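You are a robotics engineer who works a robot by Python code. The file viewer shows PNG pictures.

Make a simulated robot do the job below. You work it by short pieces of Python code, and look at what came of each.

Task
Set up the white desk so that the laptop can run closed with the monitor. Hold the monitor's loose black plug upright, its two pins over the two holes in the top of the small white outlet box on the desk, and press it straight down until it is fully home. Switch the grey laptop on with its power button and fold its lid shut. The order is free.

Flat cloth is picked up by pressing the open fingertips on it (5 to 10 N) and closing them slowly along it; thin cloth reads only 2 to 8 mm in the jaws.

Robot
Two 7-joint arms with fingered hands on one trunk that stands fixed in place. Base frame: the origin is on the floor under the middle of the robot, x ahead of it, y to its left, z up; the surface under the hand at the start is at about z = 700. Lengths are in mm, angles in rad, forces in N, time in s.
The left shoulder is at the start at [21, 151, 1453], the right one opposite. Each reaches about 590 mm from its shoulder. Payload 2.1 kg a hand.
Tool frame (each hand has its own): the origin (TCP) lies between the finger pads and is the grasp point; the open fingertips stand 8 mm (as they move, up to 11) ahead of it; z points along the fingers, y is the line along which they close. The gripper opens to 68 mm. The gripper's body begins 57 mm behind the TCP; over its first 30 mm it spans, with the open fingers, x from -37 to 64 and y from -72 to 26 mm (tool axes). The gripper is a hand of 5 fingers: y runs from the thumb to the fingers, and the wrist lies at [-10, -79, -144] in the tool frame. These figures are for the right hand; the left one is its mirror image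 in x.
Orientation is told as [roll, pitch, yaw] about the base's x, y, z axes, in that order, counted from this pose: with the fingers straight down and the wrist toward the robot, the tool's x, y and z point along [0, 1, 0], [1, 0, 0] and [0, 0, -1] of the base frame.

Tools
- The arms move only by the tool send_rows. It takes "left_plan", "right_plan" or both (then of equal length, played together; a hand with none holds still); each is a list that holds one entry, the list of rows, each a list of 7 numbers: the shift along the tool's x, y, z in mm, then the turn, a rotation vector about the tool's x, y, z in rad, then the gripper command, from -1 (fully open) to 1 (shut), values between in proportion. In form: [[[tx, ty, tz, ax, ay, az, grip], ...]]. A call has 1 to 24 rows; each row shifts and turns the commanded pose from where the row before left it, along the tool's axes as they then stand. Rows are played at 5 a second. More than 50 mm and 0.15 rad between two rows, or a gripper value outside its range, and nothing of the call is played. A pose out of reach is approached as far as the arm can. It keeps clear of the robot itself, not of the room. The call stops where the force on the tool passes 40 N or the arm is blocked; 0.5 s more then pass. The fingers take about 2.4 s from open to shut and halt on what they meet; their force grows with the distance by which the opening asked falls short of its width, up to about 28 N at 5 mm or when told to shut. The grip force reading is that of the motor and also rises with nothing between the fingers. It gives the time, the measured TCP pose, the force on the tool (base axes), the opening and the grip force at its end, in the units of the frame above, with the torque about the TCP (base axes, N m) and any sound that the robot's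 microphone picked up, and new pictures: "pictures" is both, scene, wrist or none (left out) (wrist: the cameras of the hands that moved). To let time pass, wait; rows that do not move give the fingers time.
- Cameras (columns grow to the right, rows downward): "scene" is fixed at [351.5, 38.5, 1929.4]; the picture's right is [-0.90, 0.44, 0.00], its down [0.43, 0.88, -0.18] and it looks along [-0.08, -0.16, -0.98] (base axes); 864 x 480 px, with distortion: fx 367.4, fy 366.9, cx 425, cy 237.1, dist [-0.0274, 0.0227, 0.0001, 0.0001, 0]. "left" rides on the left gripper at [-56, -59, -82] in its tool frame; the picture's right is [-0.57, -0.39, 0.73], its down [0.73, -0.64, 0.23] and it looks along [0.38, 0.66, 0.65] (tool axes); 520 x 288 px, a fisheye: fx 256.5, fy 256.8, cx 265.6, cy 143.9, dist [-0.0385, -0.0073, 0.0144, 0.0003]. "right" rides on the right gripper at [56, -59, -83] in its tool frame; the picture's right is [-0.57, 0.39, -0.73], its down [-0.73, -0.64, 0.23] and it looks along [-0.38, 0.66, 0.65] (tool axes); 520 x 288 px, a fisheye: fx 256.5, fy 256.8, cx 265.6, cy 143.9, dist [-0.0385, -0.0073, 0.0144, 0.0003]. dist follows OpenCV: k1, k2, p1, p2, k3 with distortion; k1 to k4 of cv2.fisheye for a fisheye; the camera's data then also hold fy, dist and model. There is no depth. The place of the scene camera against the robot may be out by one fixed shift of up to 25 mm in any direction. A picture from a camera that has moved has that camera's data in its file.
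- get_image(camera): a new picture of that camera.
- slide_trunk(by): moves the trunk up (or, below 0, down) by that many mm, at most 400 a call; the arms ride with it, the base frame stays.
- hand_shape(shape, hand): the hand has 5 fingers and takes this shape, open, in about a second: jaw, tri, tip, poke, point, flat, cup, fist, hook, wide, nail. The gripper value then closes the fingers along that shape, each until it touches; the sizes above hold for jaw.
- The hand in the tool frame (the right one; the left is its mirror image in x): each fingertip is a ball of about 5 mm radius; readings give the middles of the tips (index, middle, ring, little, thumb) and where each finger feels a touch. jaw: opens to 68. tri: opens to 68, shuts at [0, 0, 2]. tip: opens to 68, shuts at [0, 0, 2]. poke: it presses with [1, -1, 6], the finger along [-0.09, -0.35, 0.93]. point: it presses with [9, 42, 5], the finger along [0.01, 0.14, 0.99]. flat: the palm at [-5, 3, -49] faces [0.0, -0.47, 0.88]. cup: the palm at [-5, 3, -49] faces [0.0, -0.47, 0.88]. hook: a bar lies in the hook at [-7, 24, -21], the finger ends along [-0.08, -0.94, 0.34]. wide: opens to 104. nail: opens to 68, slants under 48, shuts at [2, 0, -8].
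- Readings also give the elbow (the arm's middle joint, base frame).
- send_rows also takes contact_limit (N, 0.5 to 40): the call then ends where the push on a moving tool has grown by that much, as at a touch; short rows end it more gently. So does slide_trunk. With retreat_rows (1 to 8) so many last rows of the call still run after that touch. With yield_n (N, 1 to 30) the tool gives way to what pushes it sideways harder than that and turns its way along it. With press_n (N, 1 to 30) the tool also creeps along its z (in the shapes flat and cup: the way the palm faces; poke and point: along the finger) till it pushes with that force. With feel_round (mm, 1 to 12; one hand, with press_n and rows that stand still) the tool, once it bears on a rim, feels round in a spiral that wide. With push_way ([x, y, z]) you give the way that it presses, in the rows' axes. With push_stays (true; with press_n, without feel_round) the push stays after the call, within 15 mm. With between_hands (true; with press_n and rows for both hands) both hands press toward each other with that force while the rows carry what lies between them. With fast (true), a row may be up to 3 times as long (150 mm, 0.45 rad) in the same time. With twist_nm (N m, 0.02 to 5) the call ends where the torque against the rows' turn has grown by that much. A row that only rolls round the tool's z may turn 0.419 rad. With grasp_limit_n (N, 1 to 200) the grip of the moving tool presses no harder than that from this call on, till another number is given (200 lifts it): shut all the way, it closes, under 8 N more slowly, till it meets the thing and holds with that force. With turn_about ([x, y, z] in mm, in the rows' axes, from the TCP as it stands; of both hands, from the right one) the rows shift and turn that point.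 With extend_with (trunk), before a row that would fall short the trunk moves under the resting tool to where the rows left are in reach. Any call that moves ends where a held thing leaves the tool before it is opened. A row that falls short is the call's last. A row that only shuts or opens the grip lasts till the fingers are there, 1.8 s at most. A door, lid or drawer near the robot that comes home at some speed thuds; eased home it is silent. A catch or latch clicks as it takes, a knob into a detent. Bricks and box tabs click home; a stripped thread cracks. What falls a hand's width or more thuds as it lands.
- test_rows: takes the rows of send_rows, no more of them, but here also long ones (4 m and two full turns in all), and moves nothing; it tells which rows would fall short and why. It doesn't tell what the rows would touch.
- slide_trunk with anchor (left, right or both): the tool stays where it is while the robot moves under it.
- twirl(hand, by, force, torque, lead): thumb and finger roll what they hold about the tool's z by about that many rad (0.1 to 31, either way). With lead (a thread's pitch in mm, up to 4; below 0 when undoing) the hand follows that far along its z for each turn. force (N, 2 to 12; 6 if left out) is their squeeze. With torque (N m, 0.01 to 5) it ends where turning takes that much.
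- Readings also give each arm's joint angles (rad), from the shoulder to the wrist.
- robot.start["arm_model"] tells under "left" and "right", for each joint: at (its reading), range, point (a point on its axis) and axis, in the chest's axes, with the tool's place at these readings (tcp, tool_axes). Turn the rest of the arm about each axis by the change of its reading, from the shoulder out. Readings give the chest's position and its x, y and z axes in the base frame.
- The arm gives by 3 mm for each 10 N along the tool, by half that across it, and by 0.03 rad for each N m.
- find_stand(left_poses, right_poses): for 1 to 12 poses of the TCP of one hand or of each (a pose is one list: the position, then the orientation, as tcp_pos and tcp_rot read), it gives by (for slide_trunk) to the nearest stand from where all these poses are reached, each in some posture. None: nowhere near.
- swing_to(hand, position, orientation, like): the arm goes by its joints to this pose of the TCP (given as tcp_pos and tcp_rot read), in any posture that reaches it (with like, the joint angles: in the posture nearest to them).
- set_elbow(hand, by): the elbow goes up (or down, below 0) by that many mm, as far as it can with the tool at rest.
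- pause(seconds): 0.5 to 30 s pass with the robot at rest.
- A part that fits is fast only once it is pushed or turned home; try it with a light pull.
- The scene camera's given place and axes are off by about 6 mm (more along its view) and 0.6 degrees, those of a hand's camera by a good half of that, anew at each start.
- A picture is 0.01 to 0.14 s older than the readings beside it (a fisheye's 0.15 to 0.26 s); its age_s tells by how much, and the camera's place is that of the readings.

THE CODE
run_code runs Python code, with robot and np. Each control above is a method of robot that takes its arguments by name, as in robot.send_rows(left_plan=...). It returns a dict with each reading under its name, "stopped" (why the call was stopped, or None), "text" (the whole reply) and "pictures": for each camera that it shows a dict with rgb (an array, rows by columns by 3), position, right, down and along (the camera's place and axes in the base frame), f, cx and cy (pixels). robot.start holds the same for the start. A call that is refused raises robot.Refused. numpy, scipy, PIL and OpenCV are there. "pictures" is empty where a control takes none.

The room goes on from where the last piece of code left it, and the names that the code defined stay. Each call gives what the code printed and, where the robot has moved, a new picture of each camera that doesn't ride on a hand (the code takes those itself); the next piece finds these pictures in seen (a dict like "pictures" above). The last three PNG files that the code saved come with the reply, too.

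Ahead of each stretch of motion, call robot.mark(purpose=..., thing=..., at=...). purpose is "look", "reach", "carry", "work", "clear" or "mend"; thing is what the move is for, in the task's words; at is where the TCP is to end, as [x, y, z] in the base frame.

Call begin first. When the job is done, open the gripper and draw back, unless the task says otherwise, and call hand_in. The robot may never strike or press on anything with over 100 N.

Request:
begin()

```text
The code runs in /workdir/runs/start0.
time_s: 0.0
left_tcp_pos: [345.2, 233.0, 1364.4]
left_tcp_rot: [0.0, 0.001, 0.001]
left_force: [-0.6, 0.4, -0.2]
left_ft_torque: [-0.01, -0.01, 0.01]
left_finger_gap: 67.8
left_gripper_force: 0.1
left_shape: jaw
left_fingertips: [[-3.2, 37.7, 2.5], [6.8, 38.8, 3.3], [18.4, 38.8, -0.3], [28.4, 36.8, -12.9], [-0.2, -39.6, 1.0]]
left_joint angles: [0.962, 1.145, -0.541, 2.028, 1.121, -1.578, 0.635]
left_elbow: [113.1, 341.2, 1409.7]
right_tcp_pos: [267.0, -318.3, 1285.9]
right_tcp_rot: [-0.002, 0.002, 0.002]
right_force: [1.5, -0.1, -0.2]
right_ft_torque: [-0.03, 0.0, -0.01]
right_finger_gap: 67.9
right_gripper_force: 0.0
right_shape: jaw
right_fingertips: [[4.3, 37.6, 1.4], [-7.0, 39.1, 2.9], [-17.4, 39.0, -0.1], [-27.6, 36.8, -12.2], [-0.1, -38.3, 0.6]]
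right_joint angles: [-0.504, 1.073, 0.73, 2.169, 1.131, -1.307, 0.241]
right_elbow: [-6.7, -353.3, 1365.5]
trunk travel left (down, up): [-691.0, 212.0]
chest position: [5.0, -0.6, 1452.4]
chest axes: [[1.0, 0.0, -0.0073], [0.0, 1.0, 0.0004], [0.0073, -0.0004, 1.0]]
at 0 s; pictures: scene
```

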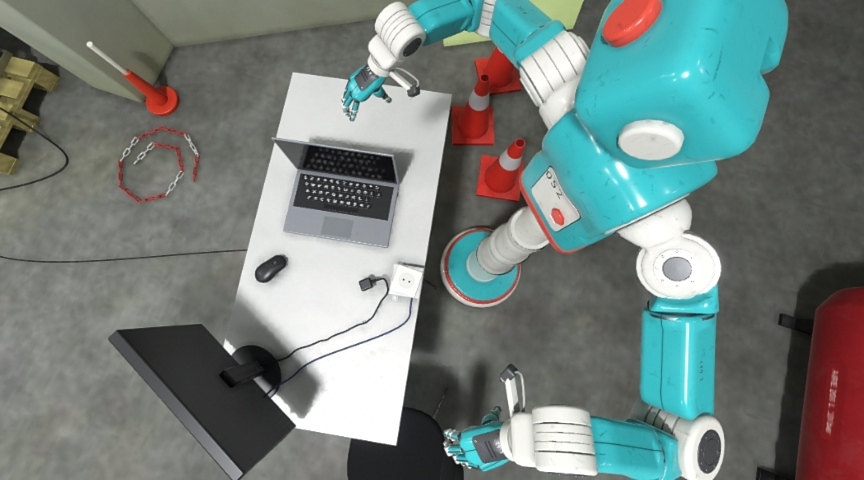

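```python
import numpy as np, cv2, json
from PIL import Image
s=robot.start
print({k:(v if k not in('pictures',) else None) for k,v in s.items()})
P={}
for c in ['scene','left','right']:
    r=robot.get_image(camera=c)
    p=r['pictures'][c]; P[c]=p
    print(c,{k:v for k,v in p.items() if k!='rgb'})
im=Image.fromarray(P['scene']['rgb'])
im.crop((220,50,480,330)).resize((1300,1400),Image.BICUBIC).save('a.png')
Image.fromarray(P['left']['rgb']).resize((1040,576),Image.BICUBIC).save('l.png')
Image.fromarray(P['right']['rgb']).resize((1040,576),Image.BICUBIC).save('r.png')
```

```text
{'stopped': None, 'text': 'time_s: 0.0\nleft_tcp_pos: [345.2, 233.0, 1364.4]\nleft_tcp_rot: [0.0, 0.001, 0.001]\nleft_force: [-0.6, 0.4, -0.2]\nleft_ft_torque: [-0.01, -0.01, 0.01]\nleft_finger_gap: 67.8\nleft_gripper_force: 0.1\nleft_shape: jaw\nleft_fingertips: [[-3.2, 37.7, 2.5], [6.8, 38.8, 3.3], [18.4, 38.8, -0.3], [28.4, 36.8, -12.9], [-0.2, -39.6, 1.0]]\nleft_joint angles: [0.962, 1.145, -0.541, 2.028, 1.121, -1.578, 0.635]\nleft_elbow: [113.1, 341.2, 1409.7]\nright_tcp_pos: [267.0, -318.3, 1285.9]\nright_tcp_rot: [-0.002, 0.002, 0.002]\nright_force: [1.5, -0.1, -0.2]\nright_ft_torque: [-0.03, 0.0, -0.01]\nright_finger_gap: 67.9\nright_gripper_force: 0.0\nright_shape: jaw\nright_fingertips: [[4.3, 37.6, 1.4], [-7.0, 39.1, 2.9], [-17.4, 39.0, -0.1], [-27.6, 36.8, -12.2], [-0.1, -38.3, 0.6]]\nright_joint angles: [-0.504, 1.073, 0.73, 2.169, 1.131, -1.307, 0.241]\nright_elbow: [-6.7, -353.3, 1365.5]\ntrunk travel left (down, up): [-691.0, 212.0]\nchest position: [5.0, -0.6, 1452.4]\nchest axes: [[1.0, 0.0, -0.0073], [0.0, 1.0, 0.0004], [0.0073, -0.0004, 1.0]]', 'time_s': 0.0, 'left_tcp_pos': [345.2, 233.0, 1364.4], 'left_tcp_rot': [0.0, 0.001, 0.001], 'left_force': [-0.6, 0.4, -0.2], 'left_ft_torque':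 [-0.01, -0.01, 0.01], 'left_finger_gap': 67.8, 'left_gripper_force': 0.1, 'left_shape': 'jaw', 'left_fingertips': [[-3.2, 37.7, 2.5], [6.8, 38.8, 3.3], [18.4, 38.8, -0.3], [28.4, 36.8, -12.9], [-0.2, -39.6, 1.0]], 'left_joint angles': [0.962, 1.145, -0.541, 2.028, 1.121, -1.578, 0.635], 'left_elbow': [113.1, 341.2, 1409.7], 'right_tcp_pos': [267.0, -318.3, 1285.9], 'right_tcp_rot': [-0.002, 0.002, 0.002], 'right_force': [1.5, -0.1, -0.2], 'right_ft_torque': [-0.03, 0.0, -0.01], 'right_finger_gap': 67.9, 'right_gripper_force': 0.0, 'right_shape': 'jaw', 'right_fingertips': [[4.3, 37.6, 1.4], [-7.0, 39.1, 2.9], [-17.4, 39.0, -0.1], [-27.6, 36.8, -12.2], [-0.1, -38.3, 0.6]], 'right_joint angles': [-0.504, 1.073, 0.73, 2.169, 1.131, -1.307, 0.241], 'right_elbow': [-6.7, -353.3, 1365.5], 'trunk travel left (down, up)': [-691.0, 212.0], 'chest position': [5.0, -0.6, 1452.4], 'chest axes': [[1.0, 0.0, -0.0073], [0.0, 1.0, 0.0004], [0.0073, -0.0004, 1.0]], 'pictures': None, 'arm_model': {'left': {'at': [0.96098, 1.14563, -0.54123, 2.02825, 1.12102, -1.57708, 0.63495], 'range': [[-1.15192, 2.96706], [-0.40143, 2.56563], [-2.56563, 2.56563], [0.03491, 2.51327], [-2.86234, 2.86234], [-2.00713, 2.00713], [-3.00197, 3.00197]], 'point': [[16.5, 92.2, 0.2], [16.5, 151.4, 0.2], [38.7, 211.1, -15.3], [112.6, 345.0, -40.2], [171.1, 325.1, -8.8], [258.2, 243.8, 59.1], [291.6, 243.8, 15.5]], 'axis': [[0.0, -1.0, 0.0004], [0.5707, 0.0003, 0.8211], [-0.3386, -0.9109, 0.2357], [0.3471, -0.3538, -0.8685], [-0.635, 0.5928, -0.4953], [-0.4706, -0.8053, -0.3605], [-0.6086, 0.0004, 0.7935]], 'slides': [False, False, False, False, False, False, False], 'tcp': [338.6, 233.8, -84.0], 'tool_axes': [[0.0, 1.0, -0.0005], [1.0, 0.0, 0.0085], [0.0085, -0.0005, -1.0]]}, 'right': {'at': [-0.50457, 1.07285,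 0.72885, 2.16979, 1.13028, -1.3069, 0.24173], 'range': [[-1.15192, 2.96706], [-0.40143, 2.56563], [-2.56563, 2.56563], [0.03491, 2.51327], [-2.86234, 2.86234], [-2.00713, 2.00713], [-3.00197, 3.00197]], 'point': [[16.5, -91.1, 0.3], [16.5, -150.3, 0.3], [1.4, -207.9, -27.1], [-10.0, -350.3, -87.2], [56.8, -358.2, -70.3], [180.5, -326.3, -20.6], [213.9, -326.4, -64.2]], 'axis': [[0.0, -1.0, 0.0004], [-0.8766, 0.0002, 0.4813], [-0.2299, -0.8787, -0.4184], [-0.2684, -0.356, 0.8951], [0.9023, 0.2327, 0.363], [0.1909, -0.9704, 0.1476], [0.6086, -0.001, -0.7935]], 'slides': [False, False, False, False, False, False, False], 'tcp': [260.9, -316.6, -163.7], 'tool_axes': [[-0.001, 1.0, -0.0021], [1.0, 0.001, 0.0085], [0.0085, -0.0021, -1.0]]}}}
scene {'position': array([ 351.5,   38.5, 1929.4]), 'right': array([-0.8982,  0.4395,  0.    ]), 'down': array([ 0.432 ,  0.883 , -0.1836]), 'along': array([-0.0807, -0.1649, -0.983 ]), 'f': 367.4, 'cx': 425.0, 'cy': 237.1, 'fy': 366.9, 'dist': array([-0.0274,  0.0227,  0.0001,  0.0001,  0.    ]), 'model': 'radial', 'age_s': 0.045}
left {'position': array([ 288.9,  177.1, 1446.4]), 'right': array([-0.3881, -0.5658, -0.7275]), 'down': array([-0.6407,  0.733 , -0.2283]), 'along': array([ 0.6625,  0.3776, -0.647 ]), 'f': 256.5, 'cx': 265.6, 'cy': 143.9, 'fy': 256.8, 'dist': array([-0.0385, -0.0073,  0.0144,  0.0003]), 'model': 'fisheye', 'age_s': 0.203}
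right {'position': array([ 207. , -261.9, 1368.3]), 'right': array([ 0.3882, -0.564 ,  0.7289]), 'down': array([-0.6404, -0.7338, -0.2267]), 'along': array([ 0.6628, -0.3788, -0.6459]), 'f': 256.5, 'cx': 265.6, 'cy': 143.9, 'fy': 256.8, 'dist': array([-0.0385, -0.0073,  0.0144,  0.0003]), 'model': 'fisheye', 'age_s': 0.238}
at 0 s; pictures: a.png, l.png, r.png
```

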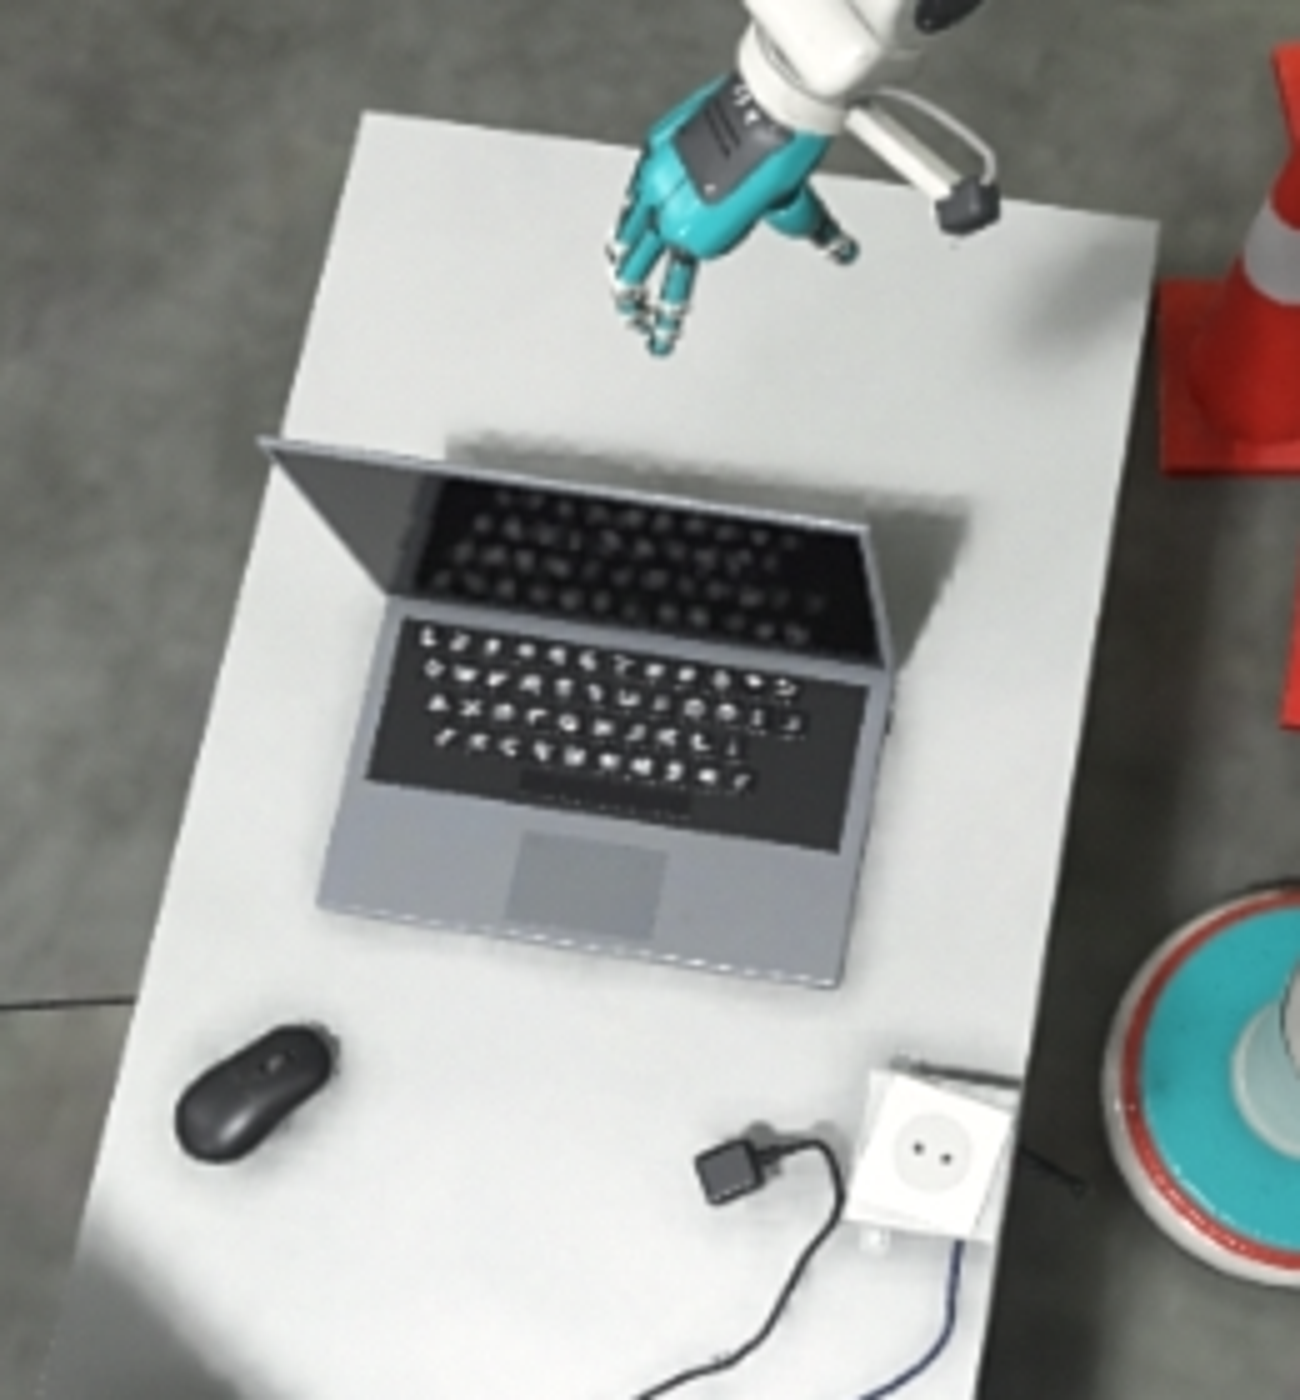

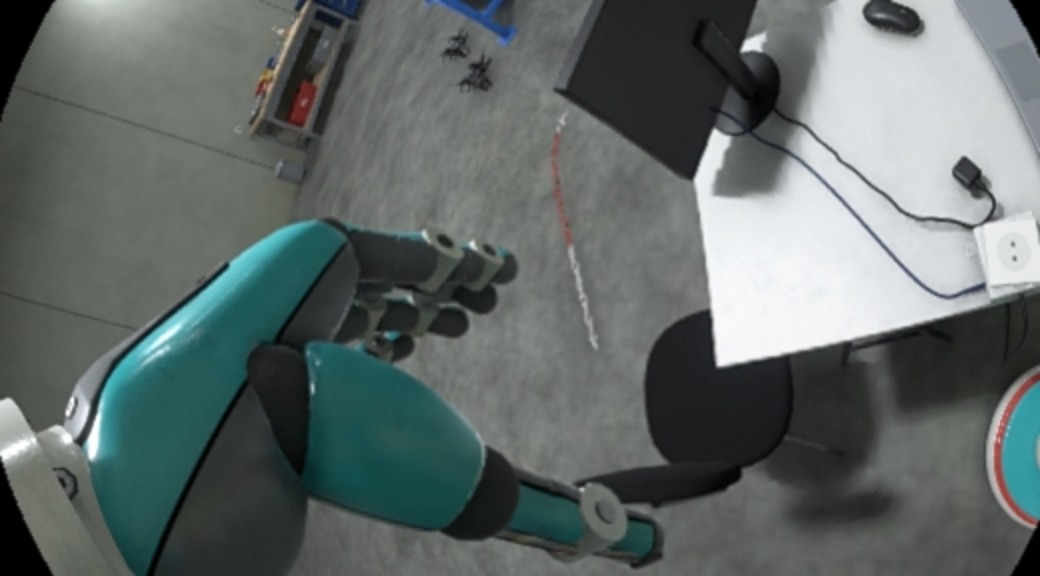

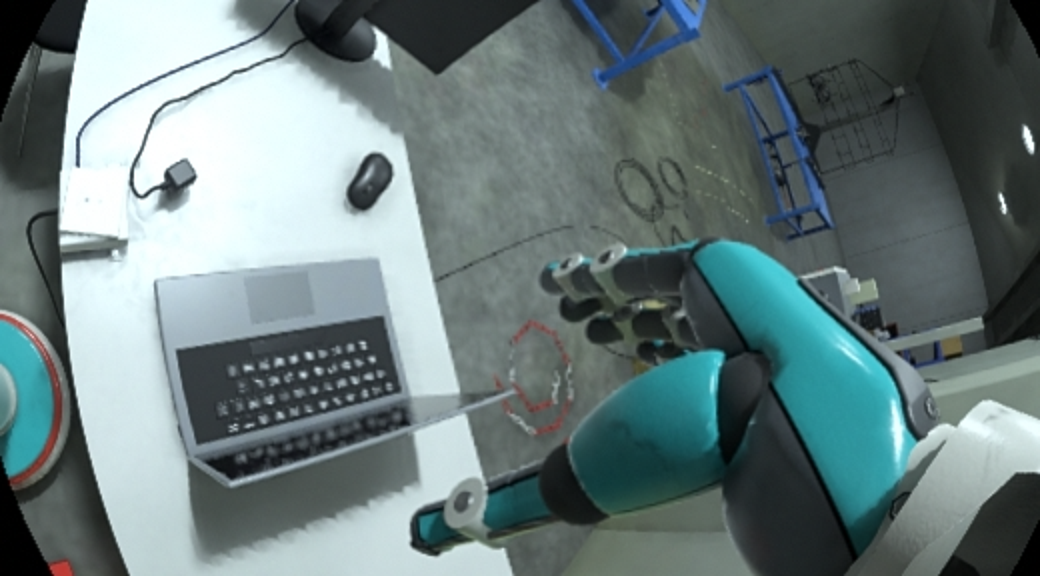

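```python
from scipy.spatial.transform import Rotation as Rot
def avg(c,n=6):
    a=[]
    for i in range(n):
        p=robot.get_image(camera=c)['pictures'][c]; a.append(p['rgb'].astype(float))
    p=dict(p); p['rgb']=np.mean(a,0).round().astype(np.uint8); return p
def K(p): return np.array([[p['f'],0,p['cx']],[0,p['fy'],p['cy']],[0,0,1.]])
def Rc(p): return np.array([p['right'],p['down'],p['along']]).T
def ray(p,u,v):
    pt=np.array([[[u,v]]],float)
    if p['model']=='fisheye': n=cv2.fisheye.undistortPoints(pt,K(p),np.array(p['dist'],float))[0,0]
    else: n=cv2.undistortPoints(pt,K(p),np.array(p['dist'],float))[0,0]
    d=Rc(p)@np.array([n[0],n[1],1.]); return np.array(p['position'],float),d/np.linalg.norm(d)
def atz(p,u,v,z):
    o,d=ray(p,u,v); return o+d*(z-o[2])/d[2]
def proj(p,X):
    X=np.atleast_2d(np.array(X,float)); c=(X-p['position'])@Rc(p)
    if p['model']=='fisheye': return cv2.fisheye.projectPoints(c.reshape(-1,1,3),np.zeros(3),np.zeros(3),K(p),np.array(p['dist'],float))[0].reshape(-1,2)
    return cv2.projectPoints(c,np.zeros(3),np.zeros(3),K(p),np.array(p['dist'],float))[0].reshape(-1,2)
def tri(obs):
    A=np.zeros((3,3));b=np.zeros(3);rs=[]
    for p,u,v in obs:
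        o,d=ray(p,u,v);M=np.eye(3)-np.outer(d,d);A+=M;b+=M@o;rs.append((o,M))
    X=np.linalg.solve(A,b); return X.round(1),[round(float(np.linalg.norm(M@(X-o))),1) for o,M in rs]
def zoom(p,box,sc,fn,gamma=1,pts=None,step=10):
    x0,y0,x1,y1=box
    im=p['rgb'][y0:y1,x0:x1]
    im=(255*(im/255.)**gamma).astype(np.uint8)
    im=cv2.resize(im,None,fx=sc,fy=sc,interpolation=cv2.INTER_CUBIC).copy()
    for x in range((x0//step+1)*step,x1,step):
        X=int((x-x0+.5)*sc);cv2.line(im,(X,0),(X,8),(255,0,0),1);cv2.putText(im,str(x),(X-12,20),0,.38,(255,0,0),1)
    for y in range((y0//step+1)*step,y1,step):
        Y=int((y-y0+.5)*sc);cv2.line(im,(0,Y),(8,Y),(255,0,0),1);cv2.putText(im,str(y),(10,Y+4),0,.38,(255,0,0),1)
    if pts is not None:
        for u,v in pts: cv2.circle(im,(int((u-x0+.5)*sc),int((v-y0+.5)*sc)),3,(255,0,255),-1)
    Image.fromarray(im).save(fn)
np.set_printoptions(suppress=True,precision=3,linewidth=160)
S0=avg('scene',8);L0=avg('left');R0=avg('right')
zoom(S0,(345,245,440,315),12,'a.png',1.5)
zoom(S0,(265,125,415,255),8,'b.png')
zoom(R0,(20,60,160,260),6,'c.png')
```

```text
at 0 s; pictures: a.png, b.png, c.png
```

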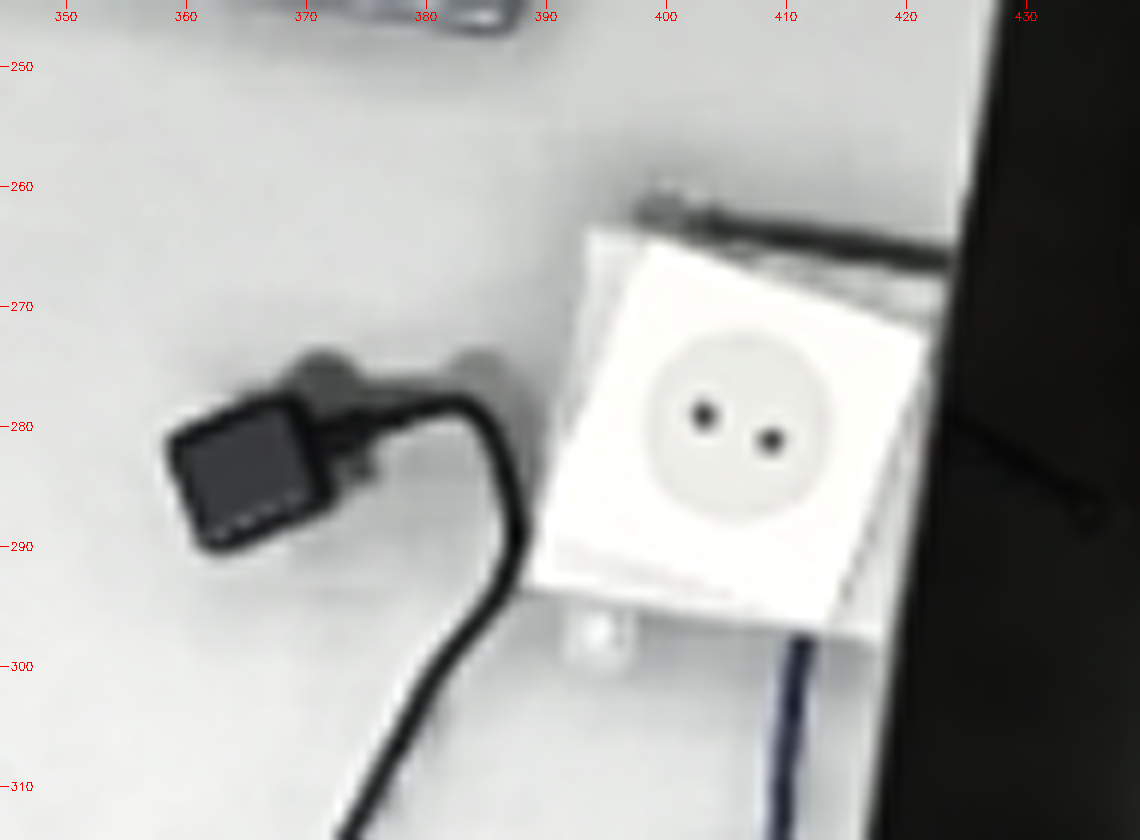

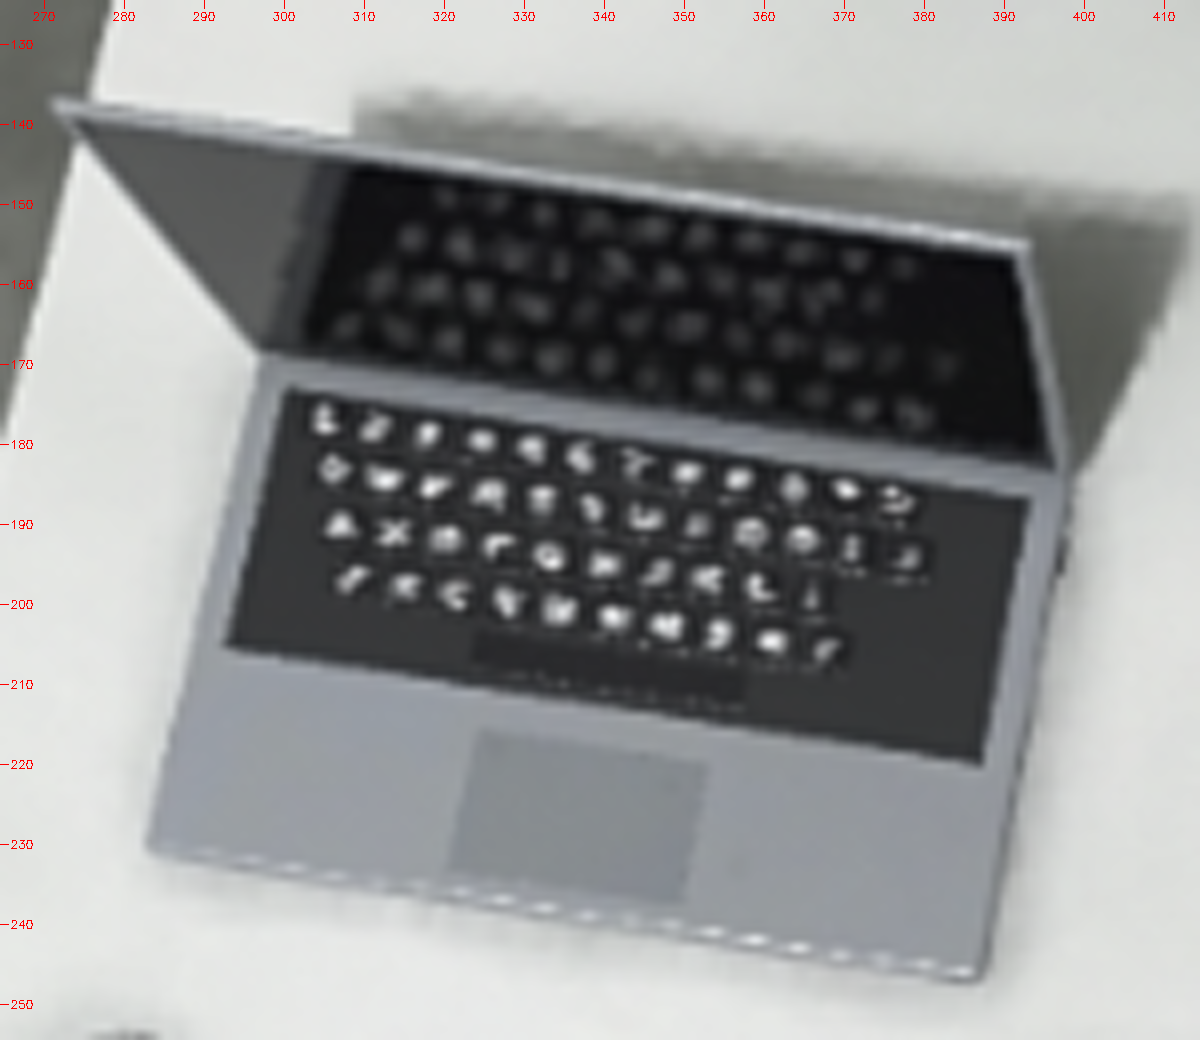

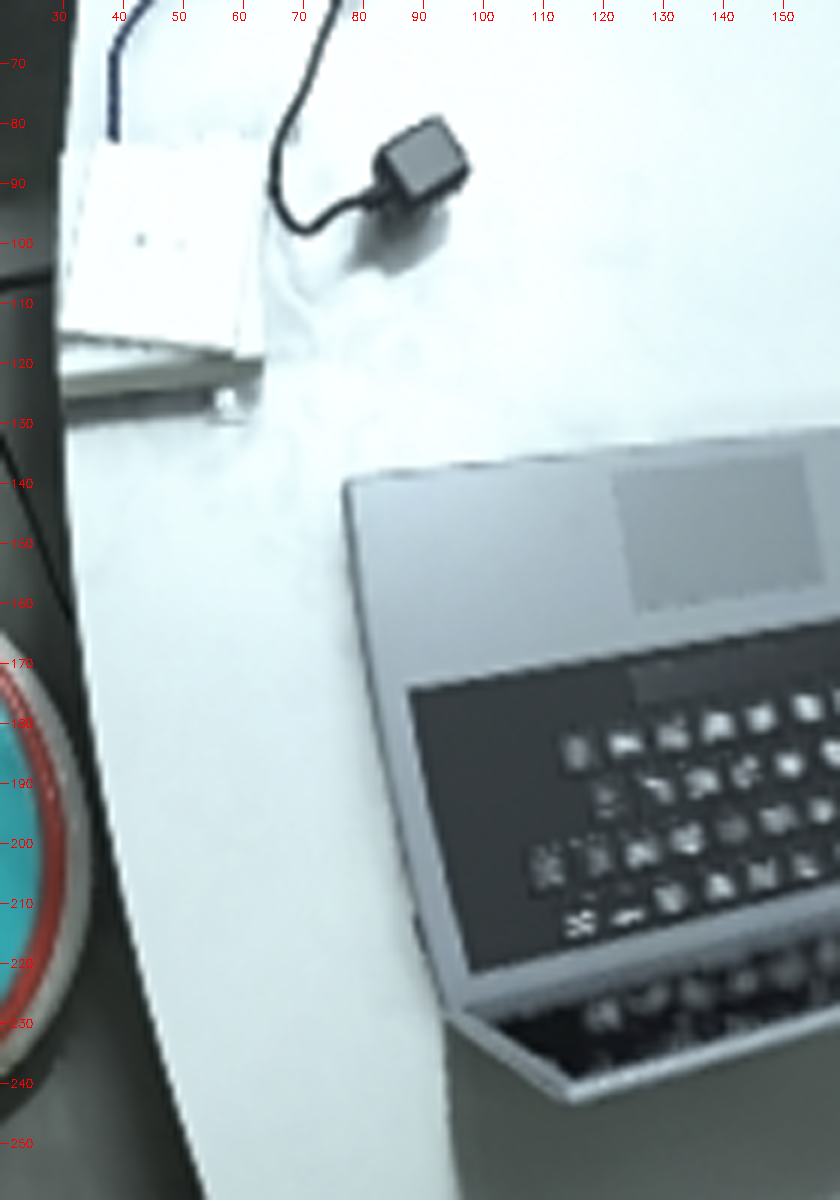

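```python
zoom(L0,(420,0,520,160),8,'a.png',1.3)
zoom(R0,(70,115,270,255),6,'b.png')
zoom(R0,(20,65,110,140),12,'c.png',2.5)
print('plug top',tri([(S0,365,284),(R0,90.7,85.8),(L0,482.5,85)]))
print('lap front near',tri([(S0,387.3,246.5),(R0,77.5,140)]))
print('lap front far',tri([(S0,283,230.7),(R0,188.7,129.5)]))
print('kb',tri([(S0,387.3,220),(R0,87.7,174.3)]),tri([(S0,393.3,186.7),(R0,98,221.5)]))
print('lid top near',tri([(S0,393,155),(R0,114.7,242.5)]))
print('lid top far',tri([(S0,271.5,137.5),(R0,256.5,195)]))
print('holes',tri([(S0,403.2,279),(R0,49.5,100),(L0,506.5,121.5)]),tri([(S0,408.7,281.1),(R0,43,99.3),(L0,507,128)]))
```

```text
plug top (array([ 489.4, -101.1,  721.2]), [11.8, 9.7, 2.2])
lap front near (array([ 371.6, -187.2,  710.1]), [9.5, 9.5])
lap front far (array([ 679.8, -400.6,  676.3]), [9.8, 9.8])
kb (array([ 332.7, -268.4,  714.5]), [10.1, 10.1]) (array([ 264.5, -362.4,  725.4]), [10.6, 10.6])
lid top near (array([ 239.8, -375.1,  939.6]), [10.7, 10.7])
lid top far (array([ 549.2, -604.1,  898.3]), [8.7, 8.7])
holes (array([368.8, -60.7, 728.8]), [12.4, 9.0, 3.6]) (array([356. , -47.2, 729. ]), [11.7, 9.3, 2.9])
at 0 s; pictures: a.png, b.png, c.png
```

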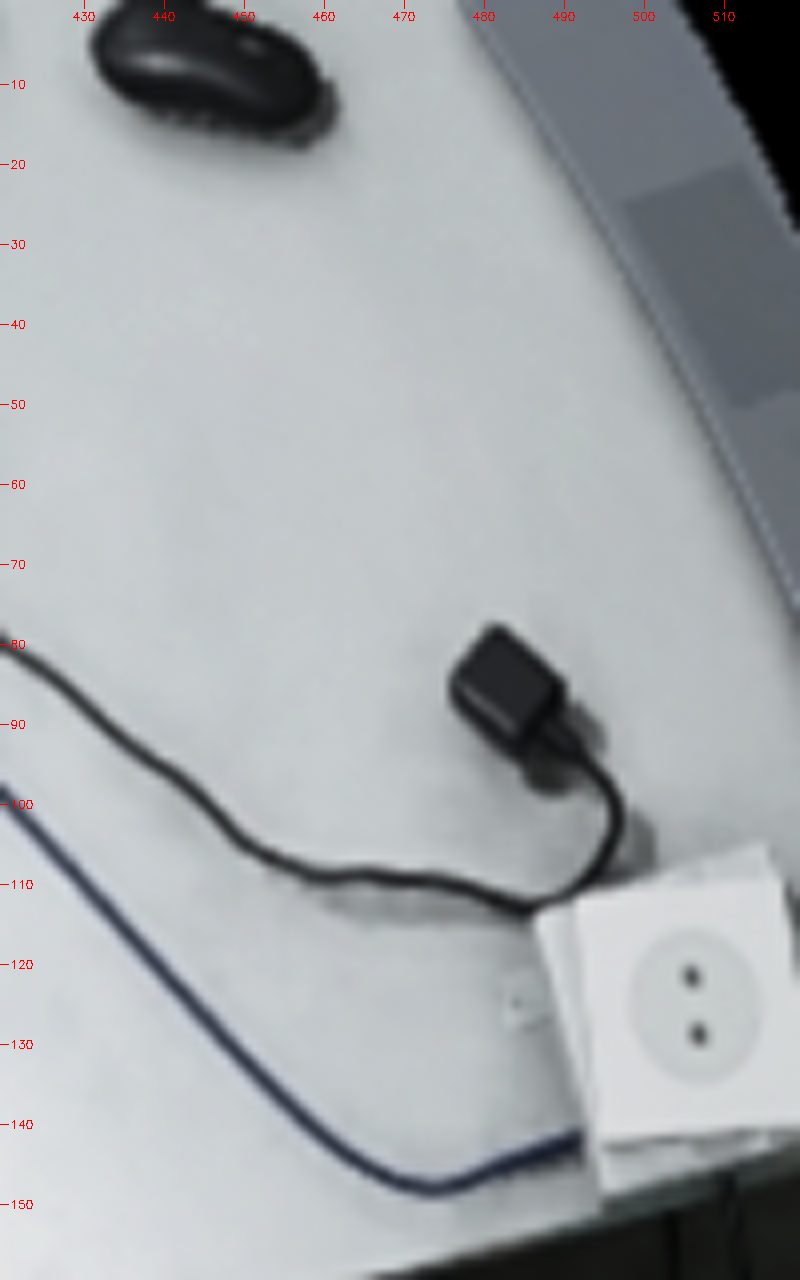

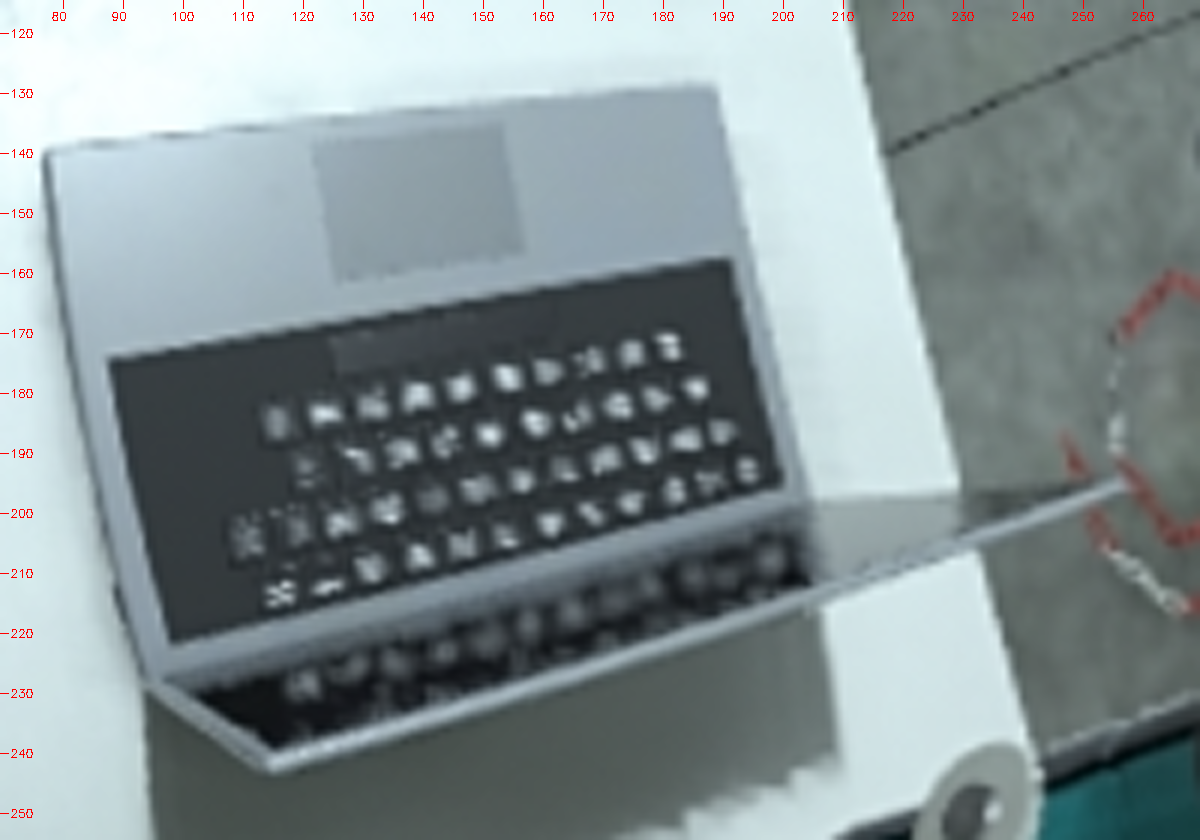

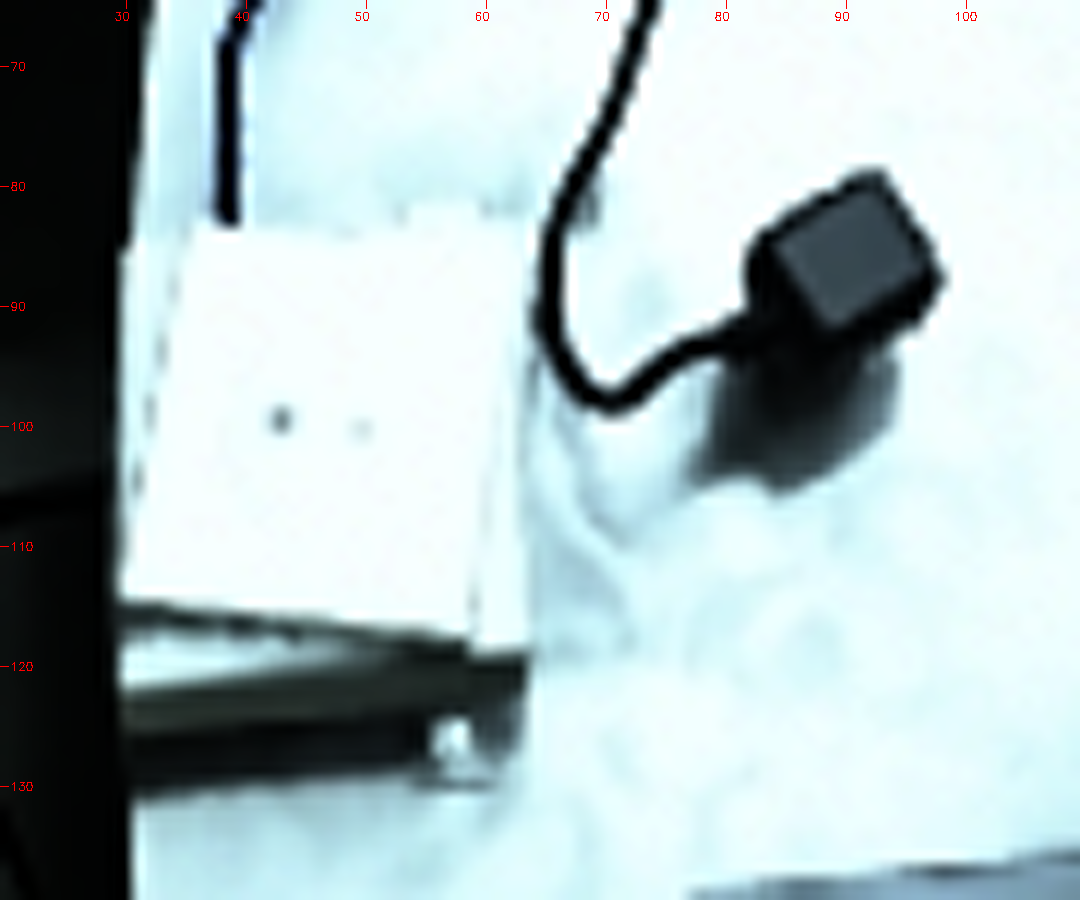

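```python
R00=np.array([[0,1,0],[1,0,0],[0,0,-1.]]).T
def Rt(rpy): return Rot.from_euler('xyz',rpy).as_matrix()@R00
def rpy(R): return Rot.from_matrix(R@R00.T).as_euler('xyz')
def pose(r,h): return np.array(r[h+'_tcp_pos'],float),Rt(r[h+'_tcp_rot'])
def tips(r,h):
    p,R=pose(r,h); return p+np.array(r[h+'_fingertips'])@R.T
zoom(S0,(325,50,435,135),10,'a.png',pts=np.vstack([proj(S0,tips(s,'right')),proj(S0,R0['position'])]))
zoom(S0,(425,355,545,480),9,'b.png',pts=np.vstack([proj(S0,tips(s,'left')),proj(S0,L0['position'])]))
zoom(R0,(190,100,370,288),5,'c1.png',pts=proj(R0,tips(s,'right')))
zoom(L0,(160,100,340,288),5,'c2.png',pts=proj(L0,tips(s,'left')))
Image.fromarray(np.hstack([np.array(Image.open('c1.png')),np.array(Image.open('c2.png'))])).save('c.png')
print(tri([(R0,90.7,85.8),(L0,482.5,85)]),tri([(R0,49.7,100.2),(L0,506,121.5)]),tri([(R0,43,99.4),(L0,506.8,128.8)]))
```

```text
(array([483.6, -96.1, 725.9]), [3.2, 3.2]) (array([365.1, -55.9, 728.3]), [2.9, 2.9]) (array([351.4, -42. , 727.7]), [2.9, 2.9])
at 0 s; pictures: c1.png, c2.png, c.png
```

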